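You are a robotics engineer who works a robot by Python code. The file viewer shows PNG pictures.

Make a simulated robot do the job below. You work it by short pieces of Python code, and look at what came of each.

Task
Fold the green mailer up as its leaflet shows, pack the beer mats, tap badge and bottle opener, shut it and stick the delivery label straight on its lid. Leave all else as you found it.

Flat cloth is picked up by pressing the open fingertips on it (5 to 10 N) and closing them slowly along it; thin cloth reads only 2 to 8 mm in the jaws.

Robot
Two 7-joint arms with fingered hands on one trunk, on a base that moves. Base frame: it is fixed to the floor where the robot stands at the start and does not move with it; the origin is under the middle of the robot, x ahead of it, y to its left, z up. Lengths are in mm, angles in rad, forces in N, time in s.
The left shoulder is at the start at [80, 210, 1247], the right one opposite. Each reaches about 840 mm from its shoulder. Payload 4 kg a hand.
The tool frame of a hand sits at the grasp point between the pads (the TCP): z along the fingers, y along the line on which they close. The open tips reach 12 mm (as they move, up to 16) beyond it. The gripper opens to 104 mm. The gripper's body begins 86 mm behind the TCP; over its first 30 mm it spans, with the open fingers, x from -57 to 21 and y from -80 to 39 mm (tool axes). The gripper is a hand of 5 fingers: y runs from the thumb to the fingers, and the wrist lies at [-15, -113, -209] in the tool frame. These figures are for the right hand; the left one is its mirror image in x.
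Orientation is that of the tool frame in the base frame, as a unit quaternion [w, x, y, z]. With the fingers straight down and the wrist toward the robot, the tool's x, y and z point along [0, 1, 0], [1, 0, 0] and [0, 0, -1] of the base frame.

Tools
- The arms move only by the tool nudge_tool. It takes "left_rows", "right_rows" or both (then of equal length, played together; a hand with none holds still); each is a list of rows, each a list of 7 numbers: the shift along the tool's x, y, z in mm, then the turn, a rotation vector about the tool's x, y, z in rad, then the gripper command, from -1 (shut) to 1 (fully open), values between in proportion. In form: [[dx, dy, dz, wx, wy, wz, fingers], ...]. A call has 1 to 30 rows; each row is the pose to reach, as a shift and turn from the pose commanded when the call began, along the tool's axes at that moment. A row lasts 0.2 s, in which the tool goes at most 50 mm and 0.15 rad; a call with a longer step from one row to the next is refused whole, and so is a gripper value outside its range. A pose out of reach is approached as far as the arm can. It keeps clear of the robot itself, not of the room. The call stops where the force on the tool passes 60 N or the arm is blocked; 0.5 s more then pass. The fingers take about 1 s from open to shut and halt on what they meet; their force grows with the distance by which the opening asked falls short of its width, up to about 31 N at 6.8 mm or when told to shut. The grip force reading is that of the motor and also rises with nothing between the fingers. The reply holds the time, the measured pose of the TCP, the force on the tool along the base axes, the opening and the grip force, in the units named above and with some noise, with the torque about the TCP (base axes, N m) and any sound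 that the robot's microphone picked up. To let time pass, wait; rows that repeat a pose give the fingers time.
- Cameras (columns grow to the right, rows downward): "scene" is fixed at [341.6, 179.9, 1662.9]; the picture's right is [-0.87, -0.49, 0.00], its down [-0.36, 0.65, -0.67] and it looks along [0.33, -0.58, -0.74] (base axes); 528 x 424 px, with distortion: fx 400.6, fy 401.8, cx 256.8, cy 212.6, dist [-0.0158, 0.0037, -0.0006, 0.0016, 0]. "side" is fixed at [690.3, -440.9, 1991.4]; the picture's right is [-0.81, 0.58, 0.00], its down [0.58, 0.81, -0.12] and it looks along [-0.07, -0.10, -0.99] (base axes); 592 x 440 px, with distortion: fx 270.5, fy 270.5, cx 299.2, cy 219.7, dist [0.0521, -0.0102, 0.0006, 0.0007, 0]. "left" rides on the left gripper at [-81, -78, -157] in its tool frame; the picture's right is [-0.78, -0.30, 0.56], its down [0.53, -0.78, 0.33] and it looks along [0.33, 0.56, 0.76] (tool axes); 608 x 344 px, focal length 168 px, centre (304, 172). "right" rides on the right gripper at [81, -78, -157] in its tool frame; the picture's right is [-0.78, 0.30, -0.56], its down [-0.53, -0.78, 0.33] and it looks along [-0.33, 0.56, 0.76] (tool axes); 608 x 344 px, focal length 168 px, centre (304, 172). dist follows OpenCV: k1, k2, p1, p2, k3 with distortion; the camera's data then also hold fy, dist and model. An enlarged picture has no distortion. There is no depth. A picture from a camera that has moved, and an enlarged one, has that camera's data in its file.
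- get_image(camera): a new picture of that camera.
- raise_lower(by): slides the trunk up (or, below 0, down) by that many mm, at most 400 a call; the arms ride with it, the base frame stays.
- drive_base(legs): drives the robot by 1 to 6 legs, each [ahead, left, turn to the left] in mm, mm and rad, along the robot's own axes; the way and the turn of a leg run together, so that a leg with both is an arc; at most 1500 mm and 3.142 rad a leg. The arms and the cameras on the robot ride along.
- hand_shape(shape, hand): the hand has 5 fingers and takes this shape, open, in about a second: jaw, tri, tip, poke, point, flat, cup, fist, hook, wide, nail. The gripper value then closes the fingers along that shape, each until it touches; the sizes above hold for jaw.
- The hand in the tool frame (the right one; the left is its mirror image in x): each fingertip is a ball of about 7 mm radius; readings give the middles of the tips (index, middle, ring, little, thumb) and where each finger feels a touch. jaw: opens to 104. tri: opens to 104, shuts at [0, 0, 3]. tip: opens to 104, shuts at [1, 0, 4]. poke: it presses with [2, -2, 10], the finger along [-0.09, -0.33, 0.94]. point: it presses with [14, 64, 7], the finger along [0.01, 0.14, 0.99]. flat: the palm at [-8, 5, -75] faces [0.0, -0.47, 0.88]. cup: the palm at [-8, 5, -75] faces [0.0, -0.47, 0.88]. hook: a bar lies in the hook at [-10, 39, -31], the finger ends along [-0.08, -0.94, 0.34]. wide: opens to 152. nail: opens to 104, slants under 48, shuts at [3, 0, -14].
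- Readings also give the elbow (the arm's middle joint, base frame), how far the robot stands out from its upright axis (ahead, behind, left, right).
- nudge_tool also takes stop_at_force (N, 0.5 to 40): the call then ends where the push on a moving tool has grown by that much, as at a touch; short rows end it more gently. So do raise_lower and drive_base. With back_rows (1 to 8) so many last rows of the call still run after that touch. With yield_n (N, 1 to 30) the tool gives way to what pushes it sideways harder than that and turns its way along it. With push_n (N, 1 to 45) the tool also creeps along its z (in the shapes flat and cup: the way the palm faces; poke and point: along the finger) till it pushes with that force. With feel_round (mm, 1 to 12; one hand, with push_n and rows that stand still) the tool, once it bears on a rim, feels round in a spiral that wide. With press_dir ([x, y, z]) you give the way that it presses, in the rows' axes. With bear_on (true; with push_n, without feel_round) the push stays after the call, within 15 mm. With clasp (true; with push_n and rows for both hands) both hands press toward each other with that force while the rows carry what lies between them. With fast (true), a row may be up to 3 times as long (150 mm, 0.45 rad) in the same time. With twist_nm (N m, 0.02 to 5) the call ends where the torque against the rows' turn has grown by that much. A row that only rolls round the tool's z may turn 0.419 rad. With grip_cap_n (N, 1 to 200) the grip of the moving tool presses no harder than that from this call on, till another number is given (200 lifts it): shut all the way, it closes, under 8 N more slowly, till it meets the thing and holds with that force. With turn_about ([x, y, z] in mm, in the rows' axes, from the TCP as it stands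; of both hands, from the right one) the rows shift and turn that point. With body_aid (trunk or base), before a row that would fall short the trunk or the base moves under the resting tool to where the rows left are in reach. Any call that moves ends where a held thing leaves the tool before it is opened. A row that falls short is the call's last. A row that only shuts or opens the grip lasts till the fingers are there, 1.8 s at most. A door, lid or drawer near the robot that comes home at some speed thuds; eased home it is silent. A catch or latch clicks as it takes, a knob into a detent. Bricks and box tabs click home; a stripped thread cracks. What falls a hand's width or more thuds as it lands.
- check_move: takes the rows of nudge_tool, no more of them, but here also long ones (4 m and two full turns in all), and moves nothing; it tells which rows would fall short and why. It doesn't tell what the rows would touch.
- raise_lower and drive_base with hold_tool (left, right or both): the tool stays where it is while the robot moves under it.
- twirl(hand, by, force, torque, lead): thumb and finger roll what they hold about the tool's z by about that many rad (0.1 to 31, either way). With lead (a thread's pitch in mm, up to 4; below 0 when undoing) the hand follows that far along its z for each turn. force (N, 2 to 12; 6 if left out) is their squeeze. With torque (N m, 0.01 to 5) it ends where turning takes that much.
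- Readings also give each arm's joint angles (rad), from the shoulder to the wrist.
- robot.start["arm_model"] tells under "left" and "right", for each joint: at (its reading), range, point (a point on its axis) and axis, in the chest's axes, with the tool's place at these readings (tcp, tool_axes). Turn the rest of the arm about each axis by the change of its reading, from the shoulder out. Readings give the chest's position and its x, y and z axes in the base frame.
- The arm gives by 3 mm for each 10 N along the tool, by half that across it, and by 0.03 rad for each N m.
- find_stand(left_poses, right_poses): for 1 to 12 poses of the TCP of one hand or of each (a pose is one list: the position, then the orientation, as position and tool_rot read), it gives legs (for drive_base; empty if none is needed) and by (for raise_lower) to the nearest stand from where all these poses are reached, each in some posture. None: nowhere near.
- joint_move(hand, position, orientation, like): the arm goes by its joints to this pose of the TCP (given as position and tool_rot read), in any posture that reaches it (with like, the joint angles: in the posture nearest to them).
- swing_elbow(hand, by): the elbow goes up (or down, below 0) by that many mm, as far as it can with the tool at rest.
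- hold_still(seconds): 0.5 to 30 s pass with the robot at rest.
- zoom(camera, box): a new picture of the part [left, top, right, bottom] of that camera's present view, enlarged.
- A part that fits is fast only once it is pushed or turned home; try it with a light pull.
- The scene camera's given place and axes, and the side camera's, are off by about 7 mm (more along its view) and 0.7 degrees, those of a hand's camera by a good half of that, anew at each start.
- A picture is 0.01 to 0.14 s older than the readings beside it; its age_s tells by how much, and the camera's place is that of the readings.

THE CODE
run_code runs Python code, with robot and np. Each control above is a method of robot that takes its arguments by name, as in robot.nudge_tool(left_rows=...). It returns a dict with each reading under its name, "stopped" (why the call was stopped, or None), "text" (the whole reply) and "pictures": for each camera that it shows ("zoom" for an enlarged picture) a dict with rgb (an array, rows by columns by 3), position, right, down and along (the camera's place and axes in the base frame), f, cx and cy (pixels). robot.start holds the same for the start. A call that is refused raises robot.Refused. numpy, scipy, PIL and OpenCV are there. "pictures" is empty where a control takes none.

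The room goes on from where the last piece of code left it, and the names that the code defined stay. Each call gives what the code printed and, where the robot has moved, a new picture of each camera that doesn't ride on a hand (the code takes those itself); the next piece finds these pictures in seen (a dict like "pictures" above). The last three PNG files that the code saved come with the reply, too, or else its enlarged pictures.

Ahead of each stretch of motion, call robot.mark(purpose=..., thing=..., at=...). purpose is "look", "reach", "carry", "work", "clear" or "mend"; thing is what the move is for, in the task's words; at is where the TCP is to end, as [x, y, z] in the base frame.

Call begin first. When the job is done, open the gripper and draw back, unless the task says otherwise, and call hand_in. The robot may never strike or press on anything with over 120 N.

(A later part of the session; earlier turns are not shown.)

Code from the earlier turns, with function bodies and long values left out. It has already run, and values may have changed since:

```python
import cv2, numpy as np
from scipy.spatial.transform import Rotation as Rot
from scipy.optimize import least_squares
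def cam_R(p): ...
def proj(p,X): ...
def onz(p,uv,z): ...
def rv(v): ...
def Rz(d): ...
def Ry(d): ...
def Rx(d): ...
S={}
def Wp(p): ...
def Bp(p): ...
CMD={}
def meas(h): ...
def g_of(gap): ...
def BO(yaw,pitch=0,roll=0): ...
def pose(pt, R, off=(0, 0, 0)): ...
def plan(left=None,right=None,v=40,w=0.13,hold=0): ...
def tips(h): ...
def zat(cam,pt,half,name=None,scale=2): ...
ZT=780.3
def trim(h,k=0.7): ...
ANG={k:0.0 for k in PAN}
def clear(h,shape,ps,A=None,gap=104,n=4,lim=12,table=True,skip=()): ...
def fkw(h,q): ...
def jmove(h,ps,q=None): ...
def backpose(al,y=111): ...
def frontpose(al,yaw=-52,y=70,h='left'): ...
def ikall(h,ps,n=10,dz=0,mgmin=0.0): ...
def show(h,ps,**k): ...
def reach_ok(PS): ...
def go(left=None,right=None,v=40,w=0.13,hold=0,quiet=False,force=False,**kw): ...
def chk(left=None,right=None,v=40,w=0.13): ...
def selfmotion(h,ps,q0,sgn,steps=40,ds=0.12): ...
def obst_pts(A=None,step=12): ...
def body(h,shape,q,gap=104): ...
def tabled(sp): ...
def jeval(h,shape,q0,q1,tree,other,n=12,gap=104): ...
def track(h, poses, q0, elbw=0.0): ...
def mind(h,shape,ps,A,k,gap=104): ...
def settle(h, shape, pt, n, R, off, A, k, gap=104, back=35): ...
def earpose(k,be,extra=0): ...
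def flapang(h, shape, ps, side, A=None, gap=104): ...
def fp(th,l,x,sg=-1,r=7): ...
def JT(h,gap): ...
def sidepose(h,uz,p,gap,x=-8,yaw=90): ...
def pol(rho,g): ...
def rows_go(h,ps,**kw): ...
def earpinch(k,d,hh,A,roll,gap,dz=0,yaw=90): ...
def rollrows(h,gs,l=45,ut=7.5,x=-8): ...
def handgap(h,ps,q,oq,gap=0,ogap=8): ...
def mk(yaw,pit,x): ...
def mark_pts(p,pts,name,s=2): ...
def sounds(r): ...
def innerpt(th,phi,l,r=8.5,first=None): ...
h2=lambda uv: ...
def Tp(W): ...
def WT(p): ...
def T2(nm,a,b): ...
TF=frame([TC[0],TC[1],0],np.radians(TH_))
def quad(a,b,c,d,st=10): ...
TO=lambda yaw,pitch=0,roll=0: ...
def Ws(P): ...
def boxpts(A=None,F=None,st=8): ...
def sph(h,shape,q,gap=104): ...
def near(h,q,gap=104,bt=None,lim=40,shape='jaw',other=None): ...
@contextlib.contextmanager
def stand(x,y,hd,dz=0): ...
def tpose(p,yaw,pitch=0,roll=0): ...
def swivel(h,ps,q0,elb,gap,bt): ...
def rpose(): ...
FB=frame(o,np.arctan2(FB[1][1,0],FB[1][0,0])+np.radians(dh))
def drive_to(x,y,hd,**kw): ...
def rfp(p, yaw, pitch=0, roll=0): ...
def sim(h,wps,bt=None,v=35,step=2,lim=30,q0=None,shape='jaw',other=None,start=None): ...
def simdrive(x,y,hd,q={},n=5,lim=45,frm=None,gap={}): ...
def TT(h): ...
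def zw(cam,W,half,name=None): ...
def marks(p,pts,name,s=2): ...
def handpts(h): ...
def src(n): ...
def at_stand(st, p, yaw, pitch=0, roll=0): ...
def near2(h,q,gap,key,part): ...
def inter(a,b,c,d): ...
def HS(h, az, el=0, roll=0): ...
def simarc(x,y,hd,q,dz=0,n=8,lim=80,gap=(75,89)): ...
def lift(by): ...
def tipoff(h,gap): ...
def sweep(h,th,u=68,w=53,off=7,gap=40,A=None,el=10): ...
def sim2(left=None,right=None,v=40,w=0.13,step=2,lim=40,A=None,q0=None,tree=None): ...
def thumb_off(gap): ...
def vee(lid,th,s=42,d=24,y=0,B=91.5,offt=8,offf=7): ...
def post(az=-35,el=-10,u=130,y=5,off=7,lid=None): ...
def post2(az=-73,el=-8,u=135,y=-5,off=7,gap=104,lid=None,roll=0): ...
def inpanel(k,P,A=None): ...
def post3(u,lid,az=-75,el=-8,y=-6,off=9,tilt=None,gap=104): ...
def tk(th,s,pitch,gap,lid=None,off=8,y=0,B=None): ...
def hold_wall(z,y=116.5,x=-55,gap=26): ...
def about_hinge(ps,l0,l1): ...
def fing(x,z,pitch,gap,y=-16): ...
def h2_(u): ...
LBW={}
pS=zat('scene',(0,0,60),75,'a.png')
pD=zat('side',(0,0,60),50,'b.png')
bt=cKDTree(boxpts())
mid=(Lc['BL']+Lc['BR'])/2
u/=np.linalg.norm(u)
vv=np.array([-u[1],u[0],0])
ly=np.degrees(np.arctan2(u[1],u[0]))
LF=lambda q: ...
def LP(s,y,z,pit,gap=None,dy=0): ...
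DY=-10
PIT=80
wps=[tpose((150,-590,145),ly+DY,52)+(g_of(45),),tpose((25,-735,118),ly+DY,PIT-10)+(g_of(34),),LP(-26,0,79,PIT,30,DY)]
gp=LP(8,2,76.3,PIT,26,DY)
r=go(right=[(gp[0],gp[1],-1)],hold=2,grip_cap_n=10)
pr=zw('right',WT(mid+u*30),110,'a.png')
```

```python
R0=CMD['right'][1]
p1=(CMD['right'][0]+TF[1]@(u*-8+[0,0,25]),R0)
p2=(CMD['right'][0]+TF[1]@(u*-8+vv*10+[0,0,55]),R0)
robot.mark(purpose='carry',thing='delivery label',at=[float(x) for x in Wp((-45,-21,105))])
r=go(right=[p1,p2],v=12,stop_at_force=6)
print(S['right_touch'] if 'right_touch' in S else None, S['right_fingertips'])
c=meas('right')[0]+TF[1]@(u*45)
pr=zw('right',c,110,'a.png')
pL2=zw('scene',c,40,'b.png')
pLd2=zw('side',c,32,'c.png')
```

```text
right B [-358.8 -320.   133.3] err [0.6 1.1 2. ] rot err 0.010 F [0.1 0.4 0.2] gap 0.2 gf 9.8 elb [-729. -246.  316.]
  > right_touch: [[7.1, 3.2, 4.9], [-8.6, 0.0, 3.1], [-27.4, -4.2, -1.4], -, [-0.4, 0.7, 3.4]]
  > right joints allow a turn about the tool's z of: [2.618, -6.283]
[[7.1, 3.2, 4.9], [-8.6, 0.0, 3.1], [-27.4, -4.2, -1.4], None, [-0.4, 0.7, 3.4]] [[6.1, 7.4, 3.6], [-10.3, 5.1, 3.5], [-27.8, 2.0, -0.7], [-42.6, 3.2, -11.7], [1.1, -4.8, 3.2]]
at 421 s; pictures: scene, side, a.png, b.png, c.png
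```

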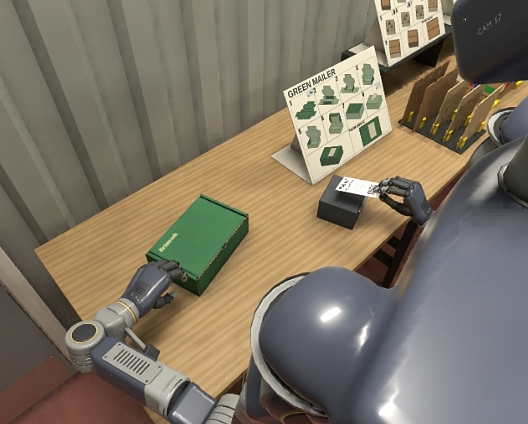

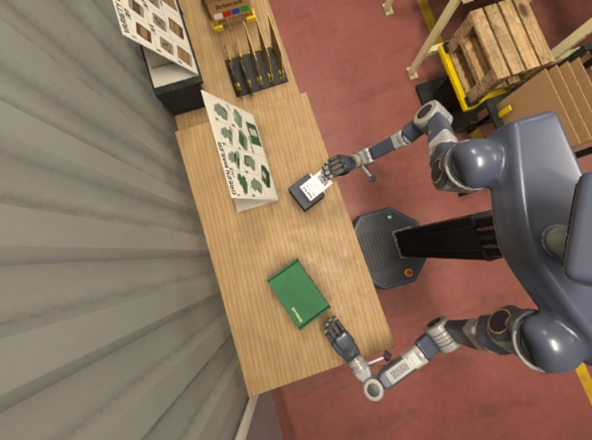

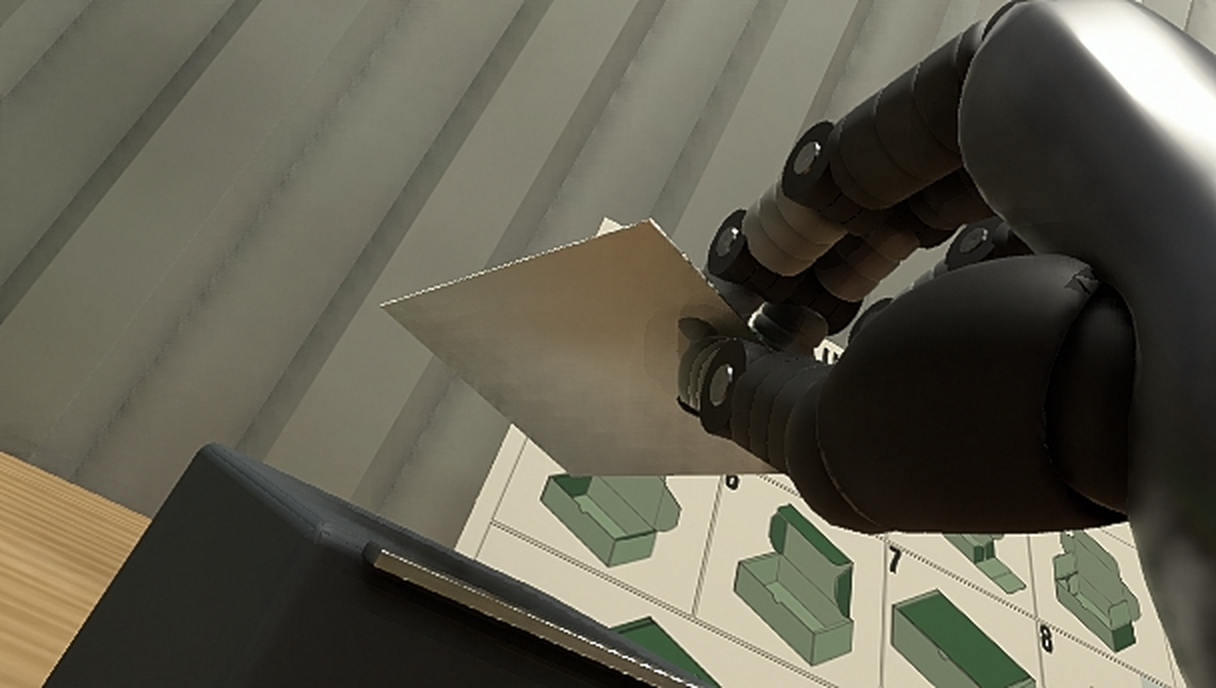

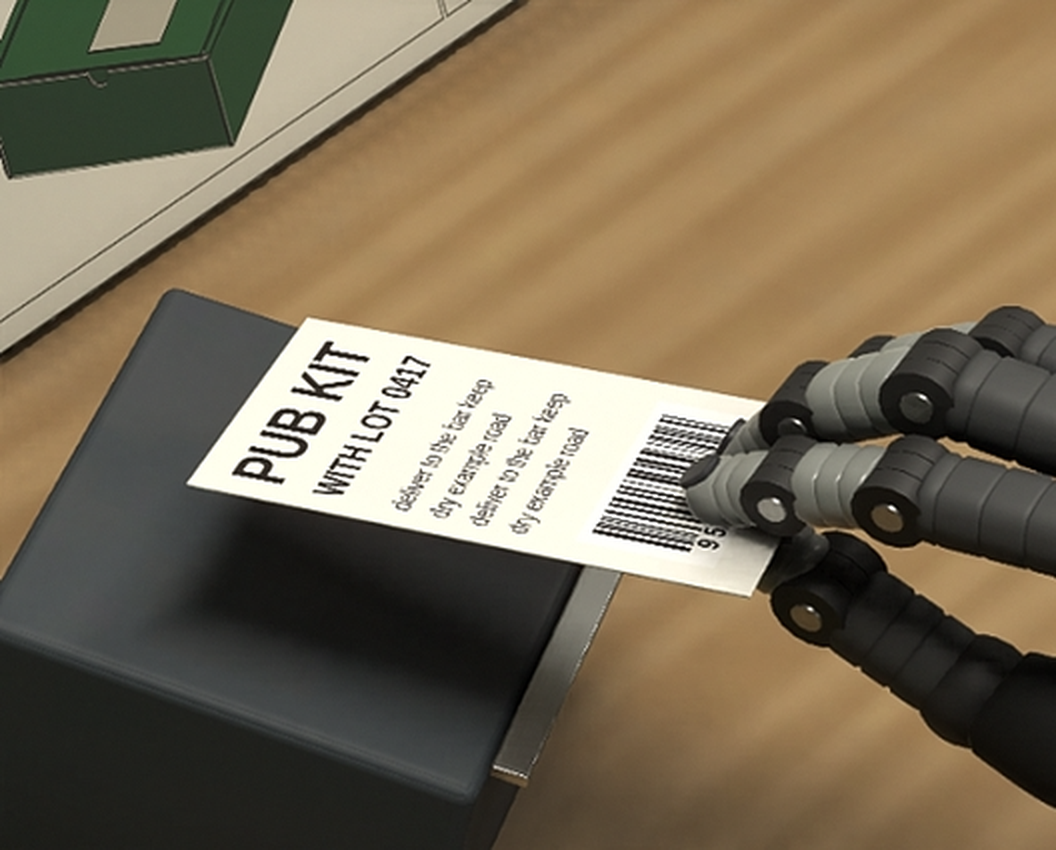

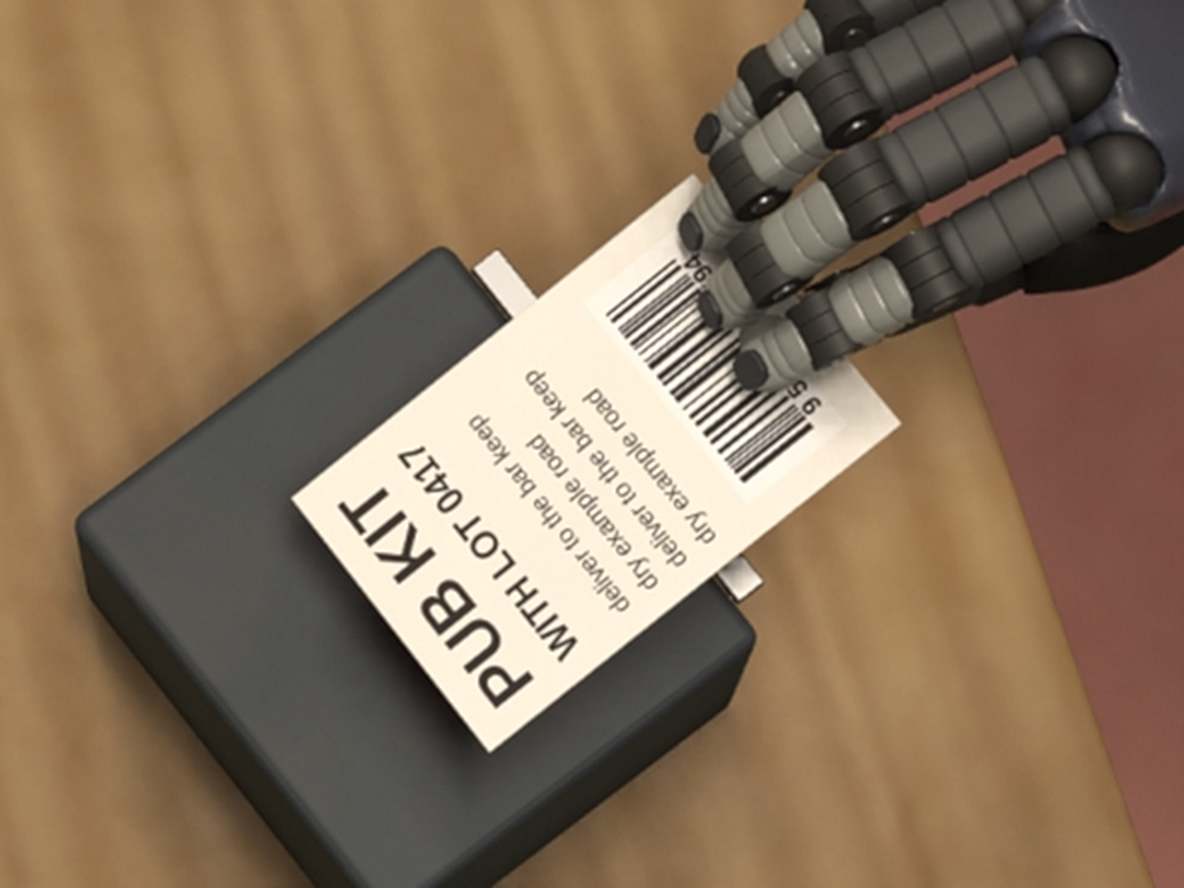

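```python
LQ=dict(TL=(57,38,0),TR=(57,-38,0),BL=(-57,38,0),BR=(-57,-38,0))
def fitlab(obs,T0=None):
    P,R=meas('right')
    if T0 is None: T0=(np.array([0,0,48.]),np.array([[0,1,0],[0,0,1],[1,0,0.]]))
    def f(y):
        Rl=T0[1]@rv(y[3:]);out=[]
        for p,k,uv in obs:
            W=P+R@(T0[0]+y[:3]+Rl@np.array(LQ[k],float));dep=(W-p['position'])@cam_R(p)[2]
            out+=list((proj(p,W)[0]-h2_(uv))*dep/p['f'])
        return np.array(out)
    s=least_squares(f,np.zeros(6),loss='soft_l1');T=(T0[0]+s.x[:3],T0[1]@rv(s.x[3:]))
    print('res',s.fun.round(1));print('centre tool',T[0].round(1),'axes',T[1].T.round(3).tolist())
    W=P+R@T[0];E=Rot.from_matrix(FB[1].T@R@T[1]).as_euler('ZYX',degrees=True)
    print('box: centre',Bp(W).round(1),'yaw,pitch(down+),roll(left up+)',E.round(1),{k:Bp(P+R@(T[0]+T[1]@np.array(v,float))).round(1).tolist() for k,v in LQ.items()})
    return T
oS=[(pL2,'TL',(186,484)),(pL2,'TR',(306,318)),(pL2,'BL',(751,596))]
oD=[(pLd2,'TL',(490,752)),(pLd2,'TR',(291,497)),(pLd2,'BL',(901,424)),(pLd2,'BR',(694,174))]
oR=[(pr,'TL',(380,305)),(pr,'BL',(650,219)),(pr,'TR',(572,476))]
T1=fitlab(oS+oD);T2=fitlab(oR,T1);T3=fitlab(oS+oD+oR,T1)
```

```text
res [ 0.5  0.   0.5 -0.1 -0.  -0.  -0.1  0.1  0.3  0.4 -0.2  0.2 -0.3  0.1]
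centre tool [ 6.4  1.  48. ] axes [[0.165, -0.007, 0.986], [0.972, 0.172, -0.161], [-0.169, 0.985, 0.035]]
box: centre [-311.  -319.3  125.8] yaw,pitch(down+),roll(left up+) [ 2.8 10.4 11.2] {'TL': [-255.5, -279.2, 122.8], 'TR': [-254.5, -353.8, 108.3], 'BL': [-367.5, -284.8, 143.4], 'BR': [-366.5, -359.4, 128.9]}
res [ 0. -0.  0. -0. -0.  0.]
centre tool [ 6.1  0.9 45.1] axes [[0.167, -0.004, 0.986], [0.971, 0.176, -0.164], [-0.173, 0.984, 0.033]]
box: centre [-313.9 -319.2  126.2] yaw,pitch(down+),roll(left up+) [ 2.9 10.2 11.4] {'TL': [-258.5, -279.1, 123.5], 'TR': [-257.3, -353.6, 108.7], 'BL': [-370.5, -284.8, 143.8], 'BR': [-369.3, -359.4, 129.0]}
res [ 0.7 -0.6  0.7 -0.4  0.2 -0.4 -0.1 -0.2  0.3  0.1 -0.1 -0.1 -0.2 -0.1 -0.6  0.2 -1.4  0.1 -1.1 -0.1]
centre tool [ 6.3  1.4 47.8] axes [[0.165, -0.005, 0.986], [0.971, 0.178, -0.161], [-0.174, 0.984, 0.034]]
box: centre [-311.1 -319.4  126.2] yaw,pitch(down+),roll(left up+) [ 2.8 10.3 11.5] {'TL': [-255.6, -279.4, 123.5], 'TR': [-254.6, -353.9, 108.6], 'BL': [-367.6, -284.9, 143.9], 'BR': [-366.6, -359.4, 129.0]}
at 421 s; pictures: none, as the robot has not moved
```

```python
H=cv2.getPerspectiveTransform(np.float32([(655,523),(798,432),(829,569),(689,664)]),np.float32([(77.8,118.5),(77.8,-118.5),(-77.8,-118.5),(-77.8,118.5)]))
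print(cv2.perspectiveTransform(np.float32([[(721,500),(766,473),(789,576),(745,604)]]),H).round(1))
TL_=T3
def labpose(th,zf,xf=57.5,yf=-21,T=None,yaw=0,roll=0):
    T=T or TL_;Rl=Rz(yaw)@Ry(th)@Rx(roll);c=np.array([xf,yf,zf])-57*Rl[:,0];R=FB[1]@Rl@T[1].T
    return Wp(c)-R@T[0],R
print(Ry(20).round(2))
for th in(18,20,22,25):
    ps=labpose(th,77);o=ikall('right',ps,6)
    print(th,Bp(ps[0]).round(1),clear('right','jaw',ps,ANG,0,lim=40),[(np.round(x[0],2).tolist(),round(x[1],2),Tp(Wp(x[2])).round(0).tolist(),near('right',x[0],0,bt,60)) for x in o[:1]])
hov=labpose(22,88)
midp=(WT((165,-570,160)),CMD['right'][1]@rv(0.6*Rot.from_matrix(CMD['right'][1].T@hov[1]).as_rotvec()))
h1=(hov[0]+FB[1]@[-8,-45,22],hov[1])
def thumbL(x,y,z,pitch=35,yaw=-90): return pose((x,y,z),BO(yaw,pitch),(0,-8,3))
Lh=thumbL(25,85,125)+(-1,)
sim2(left=[Lh],right=[midp,h1,hov],v=38,step=2,lim=60)
print(reach_ok(plan([Lh],[midp,h1,hov],38,0.13))[1][:300])
print(Bp(pS['position']).round(0),Bp(pD['position']).round(0))
o=ikall('left',thumbL(42,-21,88),6);print([(np.round(x[0],2).tolist(),round(x[1],2),Tp(Wp(x[2])).round(0).tolist(),near('left',x[0],0,bt,60)) for x in o[:2]])
```

```text
[[[ 59.5  17.7]
  [ 57.7 -56.9]
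  [-57.9 -55.9]
  [-56.4  18.3]]]
[[ 0.94  0.    0.34]
 [ 0.    1.    0.  ]
 [-0.34  0.    0.94]]
18 [-43.1 -19.6 107.7] table:12(wrist) F:14(th1) lid:14(th1) tuck:15(th1) [([-0.51, 0.14, 0.03, 0.9, 0.21, 0.9, -0.43], np.float64(0.86), [-180.0, -552.0, 195.0], 'table:12(wrist) box:14(th1)')]
20 [-42.  -19.6 111.2] F:18(th0) lid:19(th1) tuck:20(th1) table:24(wrist) [([-0.04, 0.14, -0.56, 0.96, 0.41, 0.84, -0.54], np.float64(0.93), [-175.0, -574.0, 196.0], 'box:18(th1) table:23(wrist)')]
22 [-40.7 -19.6 114.6] F:22(th0) lid:22(th2) tuck:24(th0) table:35(wrist) [([0.41, 0.21, -1.19, 1.02, 0.71, 0.83, -0.69], np.float64(0.99), [-159.0, -604.0, 200.0], 'box:22(th0) table:35(wrist)')]
25 [-38.6 -19.6 119.7] lid:27(th2) F:28(th0) tuck:30(th0) [([-0.29, 0.09, -0.23, 1.1, 0.36, 0.64, -0.56], np.float64(1.07), [-192.0, -566.0, 195.0], 'box:28(th0) table:53(wrist)')]
0 L[-56. 156. 109.] e0 m0.46 box:38(mid2) | R[-335. -297.  136.] e0 m0.30 label:38(th0) printer:47(th2) | 
2 L[-43. 143. 113.] e0 m0.50 box:36(th2) | R[-285. -247.  146.] e0 m0.35 printer:51(th0) label:59(flange) | 
4 L[-29. 131. 117.] e0 m0.54 box:29(th2) | R[-236. -198.  156.] e0 m0.44  | 
6 L[-16. 118. 120.] e0 m0.58 box:27(th2) | R[-181. -155.  157.] e0 m0.60  | 
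8 L[ -2. 105. 124.] e0 m0.61 box:31(th2) | R[-123. -115.  153.] e0 m0.53  | 
10 L[ 11.  93. 128.] e0 m0.64 box:37(th2) | R[-65. -76. 149.] e0 m0.49 box:58(th2) | 
12 L[ 25.  80. 132.] e0 m0.67 box:42(th2) | R[-41. -20. 126.] e0 m0.55 box:32(th0) table:46(wrist) | 
every row is in reach
left fingertips at the last pose, as now bent (base frame): [[812.0, -251.0, 918.0], [829.0, -251.0, 918.0], [846.0, -250.0, 920.0], [860.0, -244.0, 932.0], [819.0, -217.0, 895.0]]
right fingertips at the last pose, as now bent (base frame): [[758.0, -322.0, 909.0], [756.0, -33
[-452.  489.  884.] [-100. -132. 1208.]
[([0.16, 0.94, -0.76, 0.3, -1.08, 1.1, 1.26], np.float64(0.26), [43.0, -101.0, 305.0], 'box:5(th2)'), ([0.19, 0.97, -1.09, 0.3, -0.76, 1.06, 1.23], np.float64(0.26), [50.0, -88.0, 318.0], 'box:5(th2)')]
at 421 s; pictures: scene, side
```

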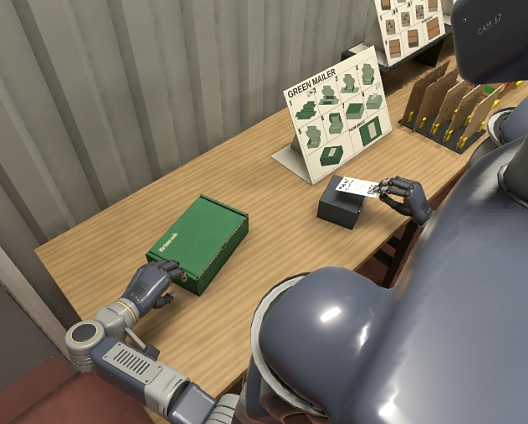

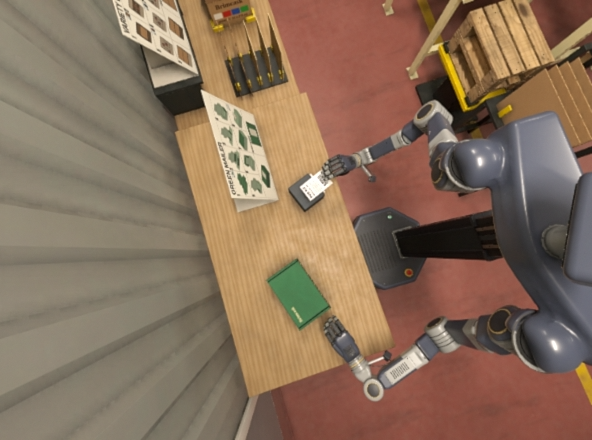

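```python
for yw in(-55,-65,-75):
    o=ikall('left',thumbL(42,-20,88,35,yw),6);print(yw,[(np.round(x[0],2).tolist(),round(x[1],2),Tp(Wp(x[2])).round(0).tolist()) for x in o[:1]])
hov=labpose(21,88,yf=-20)
midp=(WT((165,-570,160)),CMD['right'][1]@rv(0.6*Rot.from_matrix(CMD['right'][1].T@hov[1]).as_rotvec()))
h1=(hov[0]+FB[1]@[-8,-45,22],hov[1])
Lh=thumbL(15,105,118,35,-70)+(-1,)
sim2(left=[Lh],right=[midp,h1,hov],v=38,step=3,lim=70)
robot.mark(purpose='carry',thing='delivery label',at=[float(x) for x in hov[0]])
r=go(left=[Lh],right=[midp,h1,hov],v=34)
print(S['right_fingertips'],np.round(S['right_joint angles'],2),np.round(S['left_joint angles'],2))
pS=zat('scene',(0,-10,80),65,'a.png')
pD=zat('side',(0,-10,80),48,'b.png')
pr=zat('right',(0,-20,90),110,'c.png')
```

```text
-55 [([0.55, 0.79, -1.52, 1.05, -0.53, 0.04, 1.37], np.float64(1.01), [-12.0, -21.0, 284.0])]
-65 [([0.52, 0.84, -1.47, 0.92, -0.61, 0.31, 1.4], np.float64(0.89), [-1.0, -23.0, 292.0])]
-75 [([0.4, 0.79, -1.11, 0.75, -0.97, 0.66, 1.48], np.float64(0.71), [-1.0, -53.0, 277.0])]
0 L[-57. 157. 108.] e0 m0.47 box:38(mid2) | R[-335. -297.  136.] e0 m0.30 label:38(th0) printer:47(th2) | 
3 L[-39. 143. 113.] e0 m0.59 box:36(th2) | R[-261. -223.  151.] e0 m0.39 label:64(flange) printer:68(th0) | 
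6 L[-20. 129. 117.] e0 m0.70 box:28(th2) | R[-181. -155.  157.] e0 m0.61 table:64(wrist) | 
9 L[ -2. 115. 121.] e0 m0.82 box:28(th2) | R[-95. -95. 150.] e0 m0.46 box:60(th2) table:61(wrist) | 
12 L[ 17. 100. 125.] e0 m0.94 box:35(th2) | R[-41. -19. 124.] e0 m0.56 box:29(th0) table:40(wrist) | 
left B [ 17.3 100.2 121.2] err [ 0.6 -0.3 -3.8] rot err 0.010 F [ 0.1 -0.5 -0.2] gap 0.0 gf 30.8 elb [-337.  360.  208.]
right B [-43.5 -15.6 123.3] err [-2.2  3.  -0.6] rot err 0.011 F [ 0.2 -0.6 -1.1] gap 0.2 gf 9.7 elb [-559.  -19.  199.]
  > right_touch: [[7.0, 2.2, 4.0], [-9.1, -0.3, 2.6], [-26.6, -3.6, -0.3], -, [0.2, 0.8, 3.4]]
  > left joints allow a turn about the tool's z of: [2.094, -4.189]
  > right joints allow a turn about the tool's z of: [3.142, -2.094]
[[6.1, 7.4, 3.6], [-10.3, 5.1, 3.5], [-28.0, 2.8, -0.1], [-42.6, 3.2, -11.7], [0.2, -4.6, 2.5]] [-1.43  0.18  1.18  1.05 -0.14  0.74 -0.28] [ 0.56  0.39 -0.43  1.2   1.38 -1.08 -1.41]
at 427 s; pictures: scene, side, a.png, b.png, c.png
```

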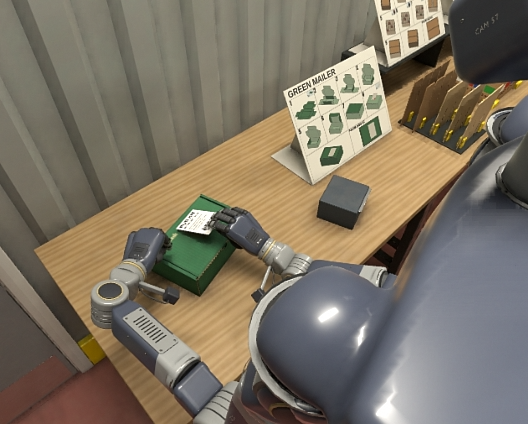

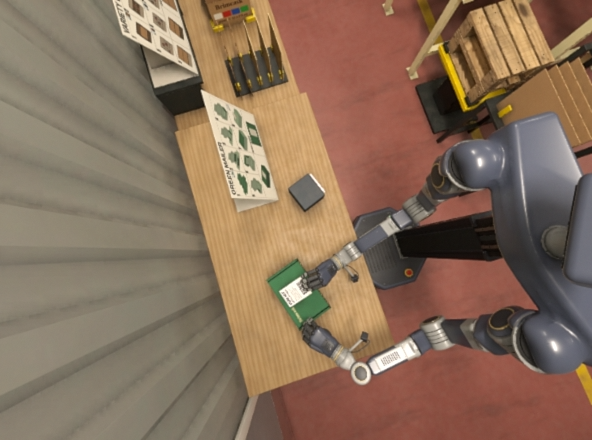

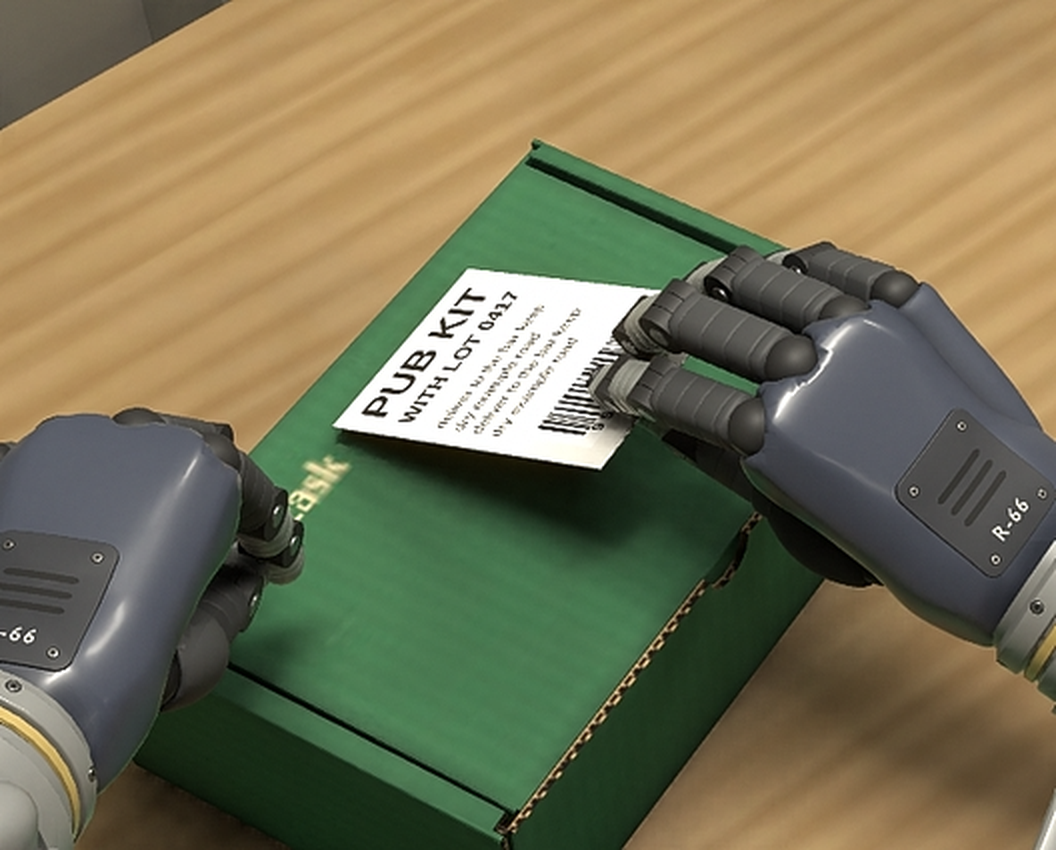

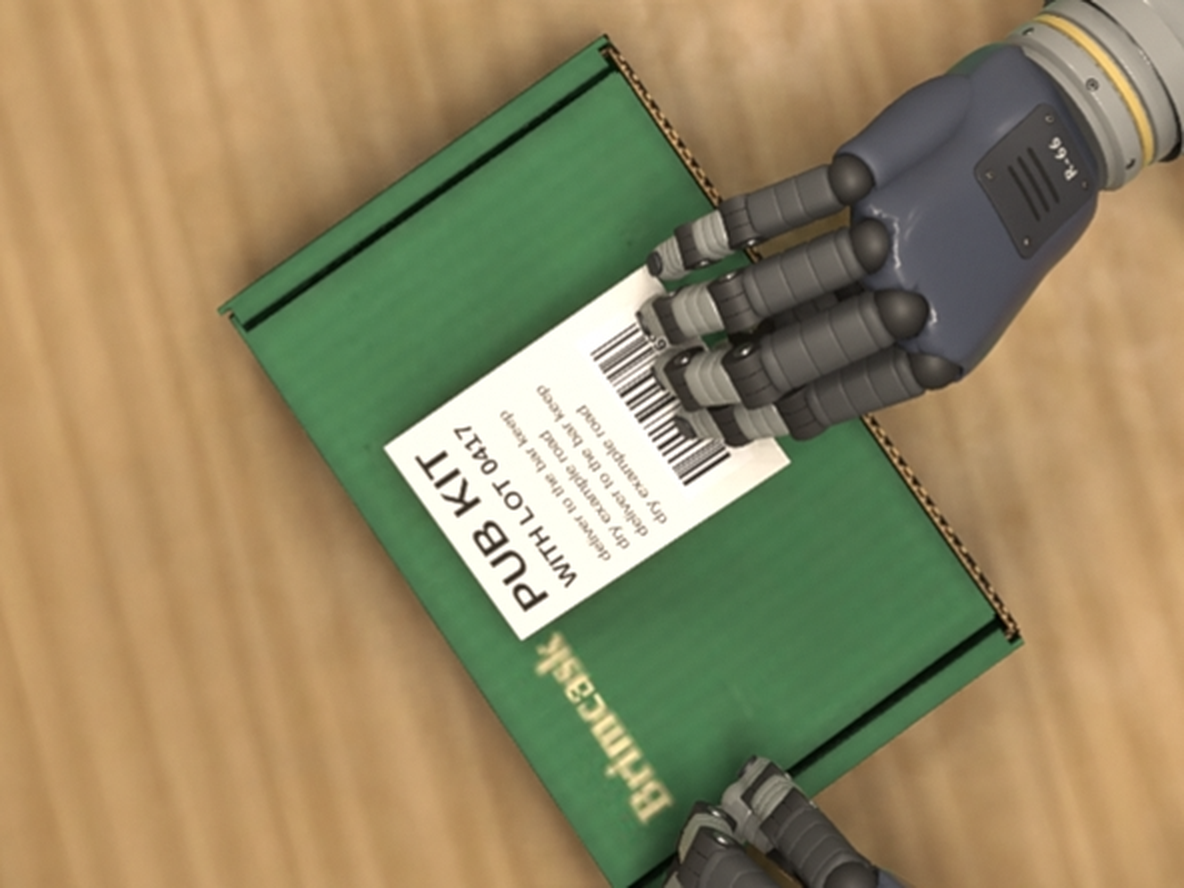

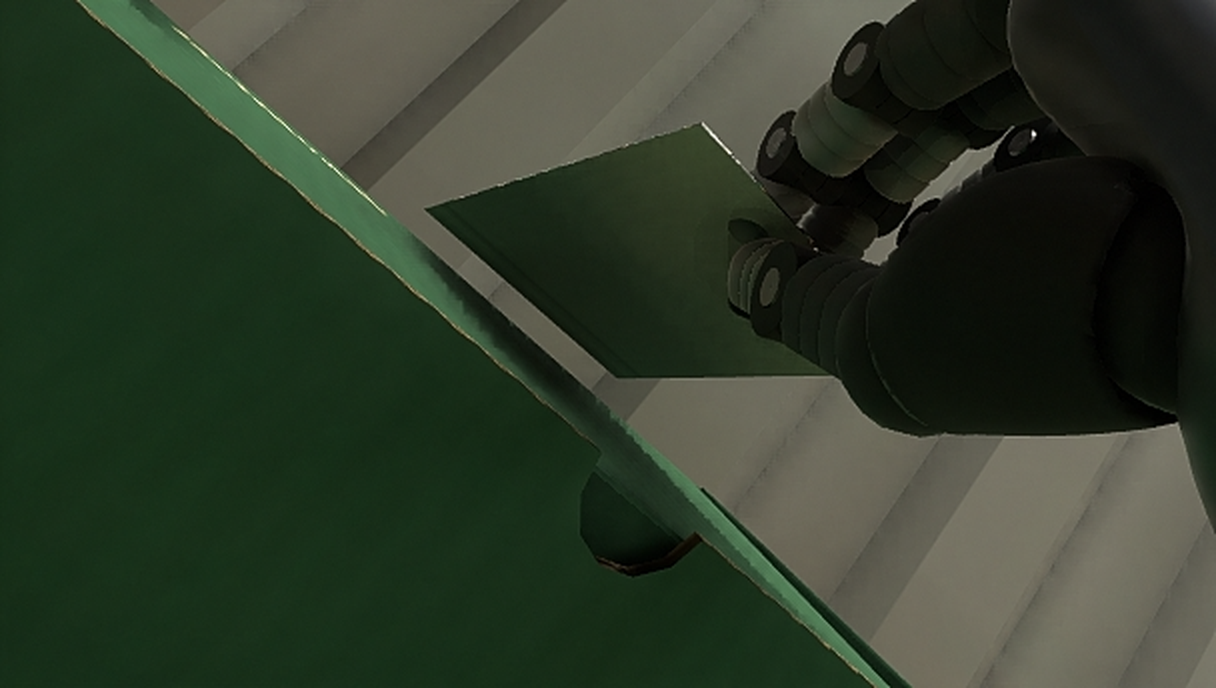

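```python
oS=[(pS,'TL',(332,426)),(pS,'TR',(468,268)),(pS,'BL',(601,470))]
oD=[(pD,'TL',(522,641)),(pD,'TR',(383,447)),(pD,'BL',(791,462))]
oR=[(pr,'TL',(424,209)),(pr,'BL',(702,123)),(pr,'TR',(619,378))]
Ta=fitlab(oS+oD,T3);Tb=fitlab(oR,T3);Tc=fitlab(oS+oD+oR,T3)
for nm,uv in dict(wFR=(605,34),wBR=(217,309),wFL=(1024,642),lBR=(245,333),lFR=(614,69),lFL=(996,619)).items(): print(nm,Bp(onz(pD,h2_(uv),ZT+77)).round(1))
pl=zat('left',(20,-20,85),110,'a.png')
```

```text
res [-0.1 -0.1 -0.2 -0.  -0.2  0.1 -0.1 -0.4  0.5  0.1 -0.1 -0.2]
centre tool [ 8.5  1.  48.2] axes [[0.182, -0.011, 0.983], [0.97, 0.164, -0.177], [-0.159, 0.986, 0.04]]
box: centre [  2.6 -14.7 107. ] yaw,pitch(down+),roll(left up+) [ 1.3 21.3 -0.9] {'TL': [54.6, 24.5, 85.7], 'TR': [56.7, -51.5, 86.8], 'BL': [-51.6, 22.1, 127.1], 'BR': [-49.4, -53.9, 128.3]}
res [-0. -0. -0. -0.  0.  0.]
centre tool [ 6.9 -1.2 44.8] axes [[0.175, -0.015, 0.985], [0.972, 0.161, -0.17], [-0.156, 0.987, 0.042]]
box: centre [ -1.5 -16.2 106.4] yaw,pitch(down+),roll(left up+) [ 0.8 21.5 -1.2] {'TL': [50.7, 22.5, 84.8], 'TR': [52.3, -53.4, 86.3], 'BL': [-55.4, 21.1, 126.5], 'BR': [-53.7, -54.9, 128.0]}
res [ 0.5 -0.3  0.4 -0.2  0.2 -0.2 -0.5 -1.2  0.2 -0.8 -0.5 -0.8 -1.1 -1.6 -1.6 -0.7 -2.2 -2. ]
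centre tool [ 7.9  0.5 48.4] axes [[0.181, -0.013, 0.983], [0.971, 0.164, -0.176], [-0.159, 0.986, 0.042]]
box: centre [  2.5 -15.5 106.6] yaw,pitch(down+),roll(left up+) [ 1.2 21.4 -0.9] {'TL': [54.5, 23.6, 85.2], 'TR': [56.6, -52.3, 86.3], 'BL': [-51.6, 21.4, 126.8], 'BR': [-49.5, -54.5, 128.0]}
wFR [ -78.5 -120.4   77. ]
wBR [  78.6 -119.4   77. ]
wFL [-79. 120.  77.]
lBR [  75.3 -107.7   77. ]
lFR [ -74.3 -109.1   77. ]
lFL [-75.7 108.8  77. ]
at 429 s; pictures: a.png
```

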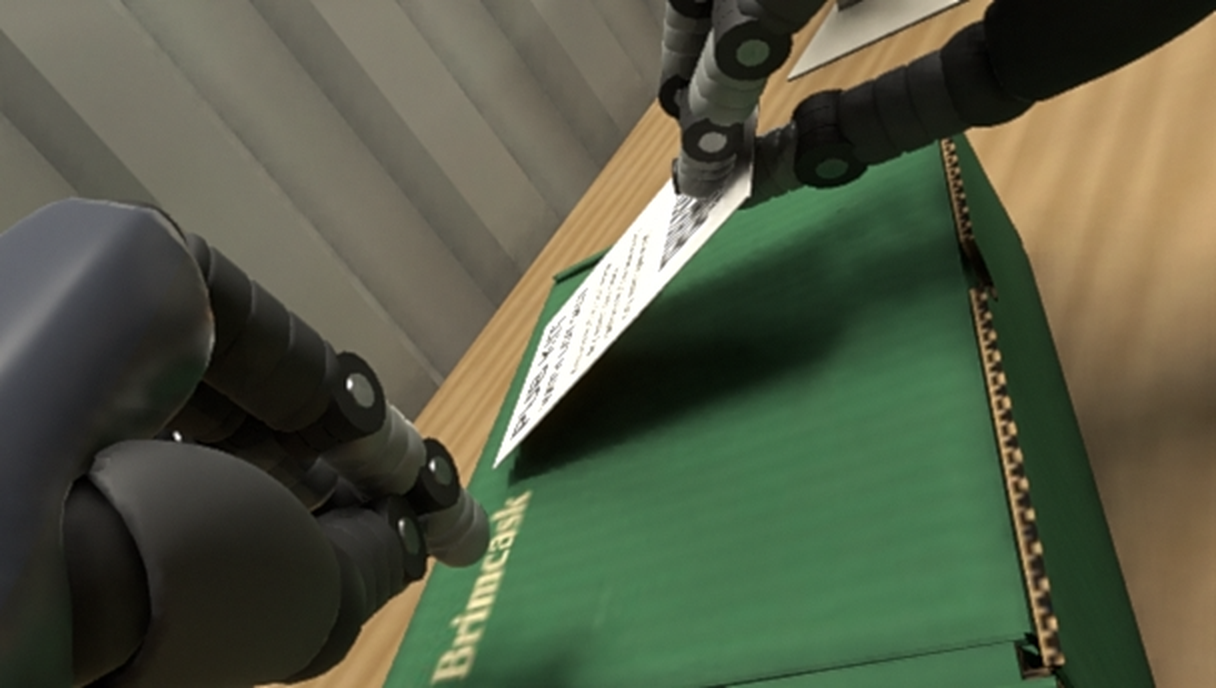

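```python
def corr(tgt):
    P,R=meas('right');Rc,Pc=CMD['right'][1],CMD['right'][0]
    return Pc+(tgt[0]-P),tgt[1]@R.T@Rc
t1=corr(labpose(20.5,80.5,57.5,-20,Ta))
robot.mark(purpose='carry',thing='delivery label',at=[float(x) for x in t1[0]])
r=go(right=[t1],v=4)
pS=zat('scene',(0,-10,80),65,'a.png')
pD=zat('side',(0,-10,80),48,'b.png')
pr=zat('right',(0,-20,90),110,'c.png')
```

```text
right B [-41.2 -21.1 114.7] err [-1.1  1.8 -2. ] rot err 0.012 F [-0.3  0.6  0.9] gap 0.2 gf 9.9 elb [-555.  -13.  200.]
  > right_touch: [[6.4, 1.7, 4.2], [-9.0, -0.6, 3.1], [-27.4, -3.1, -0.4], -, [-0.4, 0.5, 3.4]]
  > right joints allow a turn about the tool's z of: [2.967, -2.094]
Traceback (most recent call last):
  File "code244", line 7, in <module>
    pS=zat('scene',(0,-10,80),65,'a.png')
  File "code21", line 9, in zat
    p0=pic(cam);u=proj(p0,Wp(pt))[0];H,Wd=p0['rgb'].shape[:2];hv=half*H/Wd
  File "code20", line 5, in pic
    def pic(c): return fix(c,robot.get_image(camera=c)['pictures'][c])
                       ~~~^^^^^^^^^^^^^^^^^^^^^^^^^^^^^^^^^^^^^^^^^^^^
  File "code20", line 3, in fix
    def fix(cam,p): return corr(p,CC[cam])
                           ~~~~^^^^^^^^^^^
TypeError: corr() takes 1 positional argument but 2 were given
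at 431 s; pictures: scene, side
```

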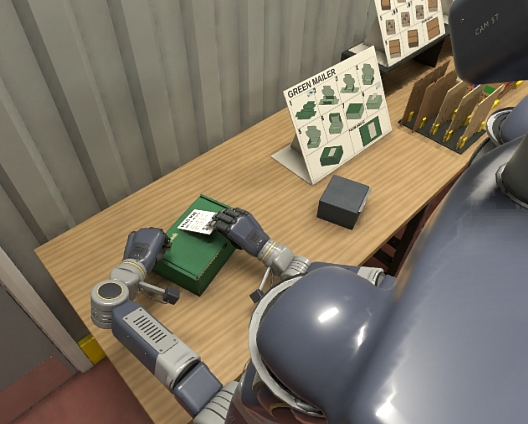

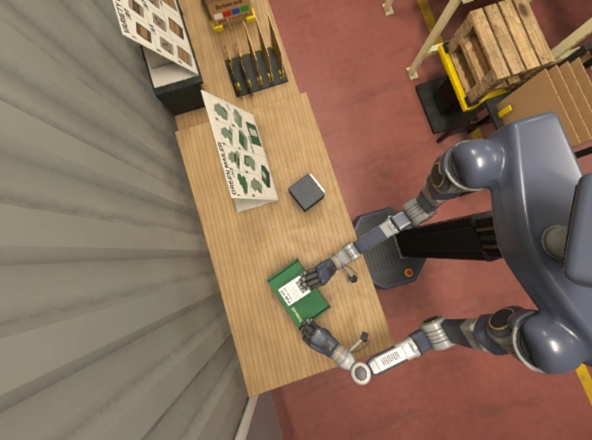

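```python
def corr(p,c):
    q=dict(p);R=cam_R(p);q['position']=np.array(p['position'],float)+R.T@c[:3]
    R2=(R.T@rv(c[3:6]/1000)).T;q['right'],q['down'],q['along']=R2;return q
pS=zat('scene',(0,-10,80),65,'a.png')
pD=zat('side',(0,-10,80),48,'b.png')
pr=zat('right',(0,-20,90),110,'c.png')
```

```text
at 432 s; pictures: a.png, b.png, c.png
```

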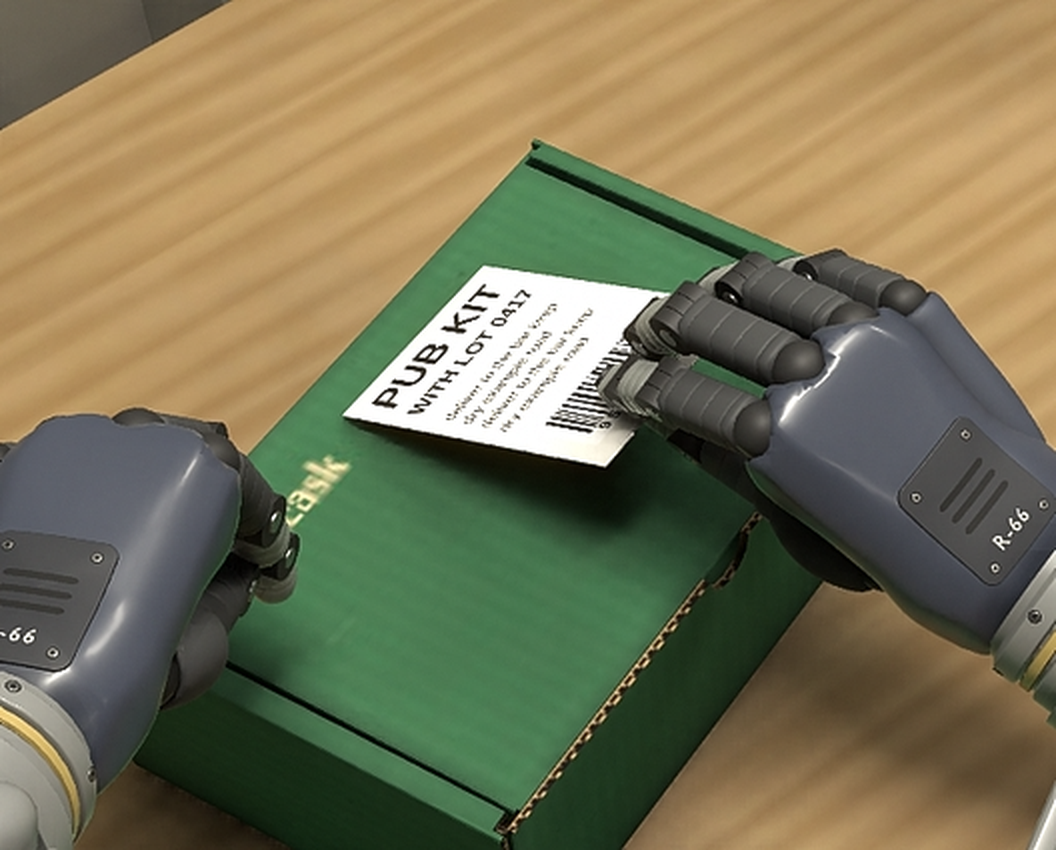

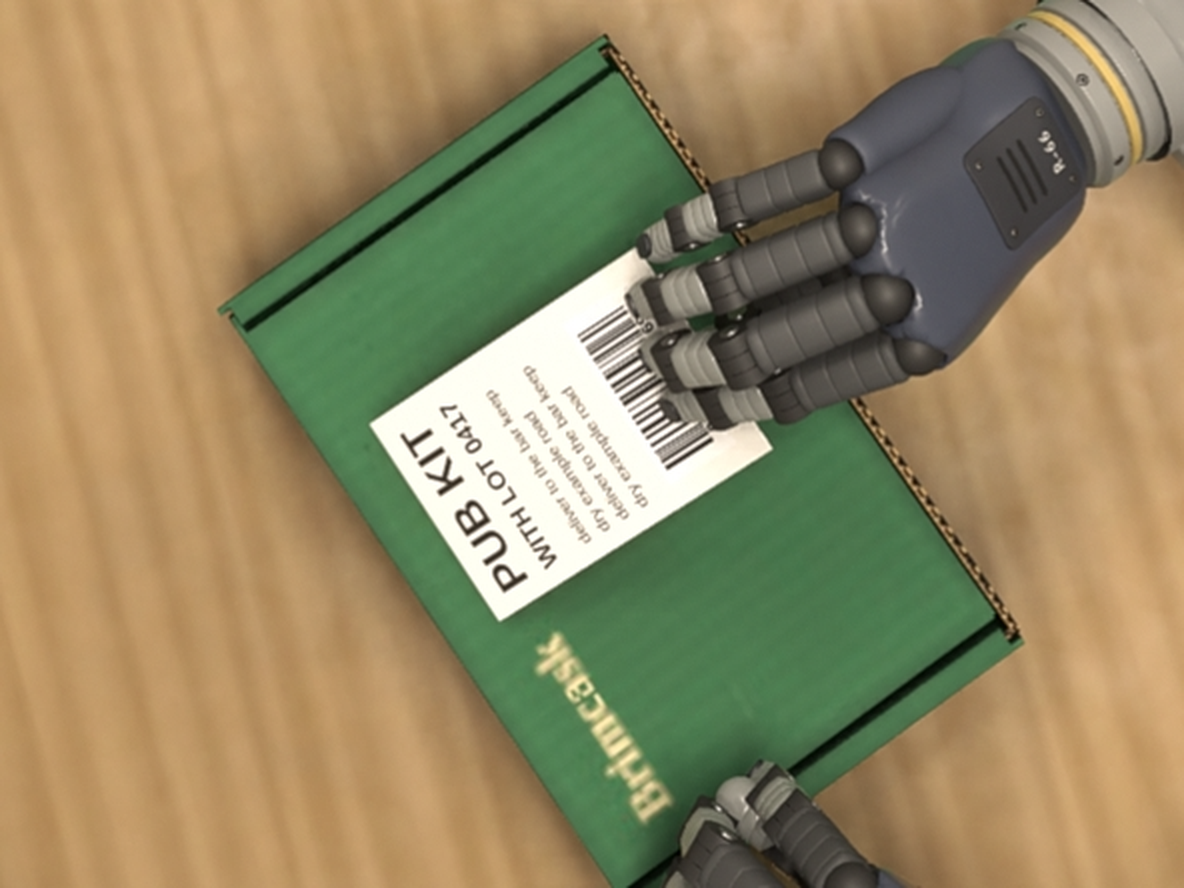

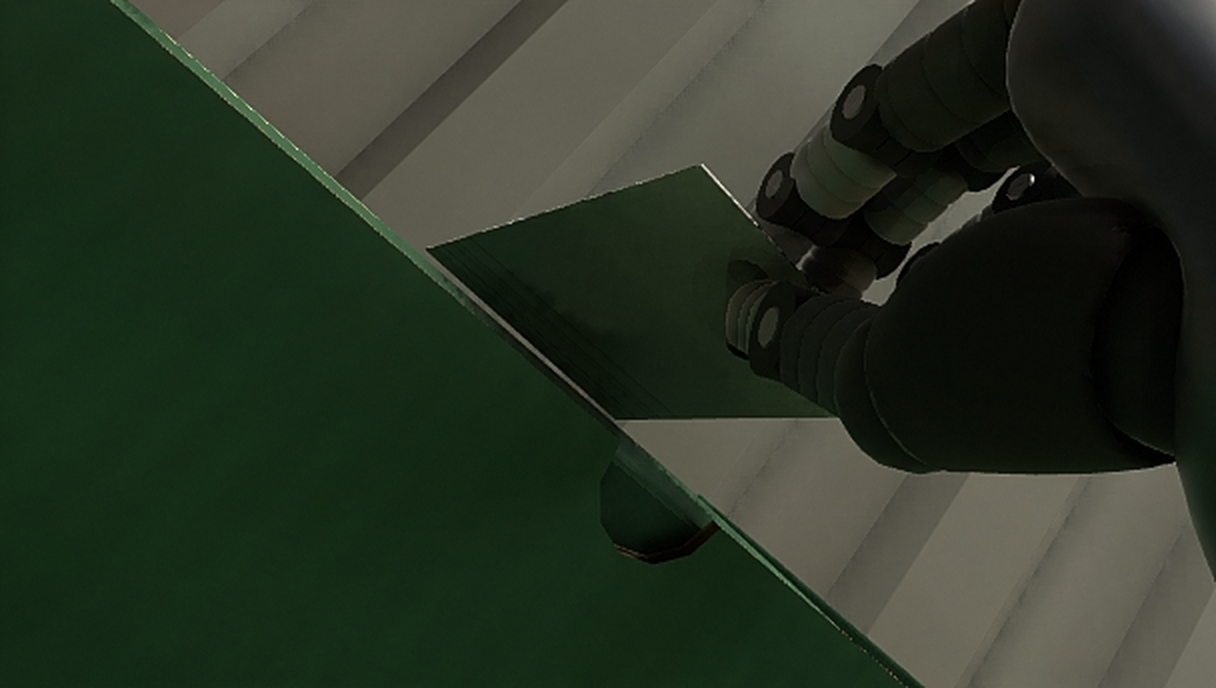

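```python
oS=[(pS,'TL',(342,416)),(pS,'TR',(484,265)),(pS,'BL',(607,467))]
oD=[(pD,'TL',(500,621)),(pD,'TR',(369,425)),(pD,'BL',(773,449))]
oR=[(pr,'TL',(425,248)),(pr,'BL',(701,164)),(pr,'TR',(617,419))]
Ta=fitlab(oS+oD,T3);Tb=fitlab(oR,T3)
print(S['left_fingertips'],tips('left').round(1),S['left_grasp_force'])
print(tips('right').round(1))
for dz in(0,6,10,14,18):
    ps=(meas('right')[0]+FB[1]@[-dz*0.3,0,-dz],meas('right')[1]);print(dz,clear('right','jaw',ps,ANG,0,lim=40))
print(near('right',S['right_joint angles'],0,bt,80))
```

```text
res [ 0.1 -0.2 -0.5 -0.  -0.4  0.1  0.1 -0.1  0.4 -0.2 -0.1 -0.3]
centre tool [ 7.6  2.1 47. ] axes [[0.179, -0.01, 0.984], [0.97, 0.169, -0.175], [-0.165, 0.986, 0.04]]
box: centre [  4.3 -21.7 100.3] yaw,pitch(down+),roll(left up+) [-0.1 20.7  0.2] {'TL': [57.7, 16.2, 80.3], 'TR': [57.5, -59.8, 80.0], 'BL': [-48.9, 16.4, 120.6], 'BR': [-49.2, -59.6, 120.4]}
res [-0.  0. -0. -0.  0. -0.]
centre tool [ 5.4 -0.1 43.6] axes [[0.178, -0.009, 0.984], [0.969, 0.174, -0.173], [-0.17, 0.985, 0.04]]
box: centre [  0.1 -23.6  99.9] yaw,pitch(down+),roll(left up+) [-0.2 20.7  0.5] {'TL': [53.7, 14.2, 80.0], 'TR': [53.2, -61.8, 79.4], 'BL': [-53.0, 14.6, 120.3], 'BR': [-53.4, -61.4, 119.7]}
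[[-7.1, -0.1, 2.1], [11.5, 3.3, 4.3], [28.1, 4.3, 1.5], [43.3, 6.3, -12.3], [0.7, 8.8, -2.6]] [[ 11.   96.8 119.4]
 [ 29.9  99.3 119.4]
 [ 45.3 105.6 122.2]
 [ 57.6 116.7 134.5]
 [ 20.   95.2 128.3]] 30.9
[[-34.6 -14.6 119.1]
 [-37.3 -30.9 120.5]
 [-44.2 -46.5 122.6]
 [-55.8 -59.8 130.4]
 [-39.8 -22.3 109.8]]
0 F:20(th0) lid:22(th1) tuck:23(th0) table:28(wrist)
6 F:16(th1) lid:16(th2) tuck:18(th1) table:22(wrist)
10 F:12(th1) lid:12(th2) tuck:14(th1) table:18(wrist)
14 lid:8(th2) F:9(th1) tuck:10(th1) table:14(wrist)
18 lid:4(th2) F:5(th1) tuck:6(th1) table:10(wrist)
box:25(th0) table:31(wrist)
at 432 s; pictures: none, as the robot has not moved
```

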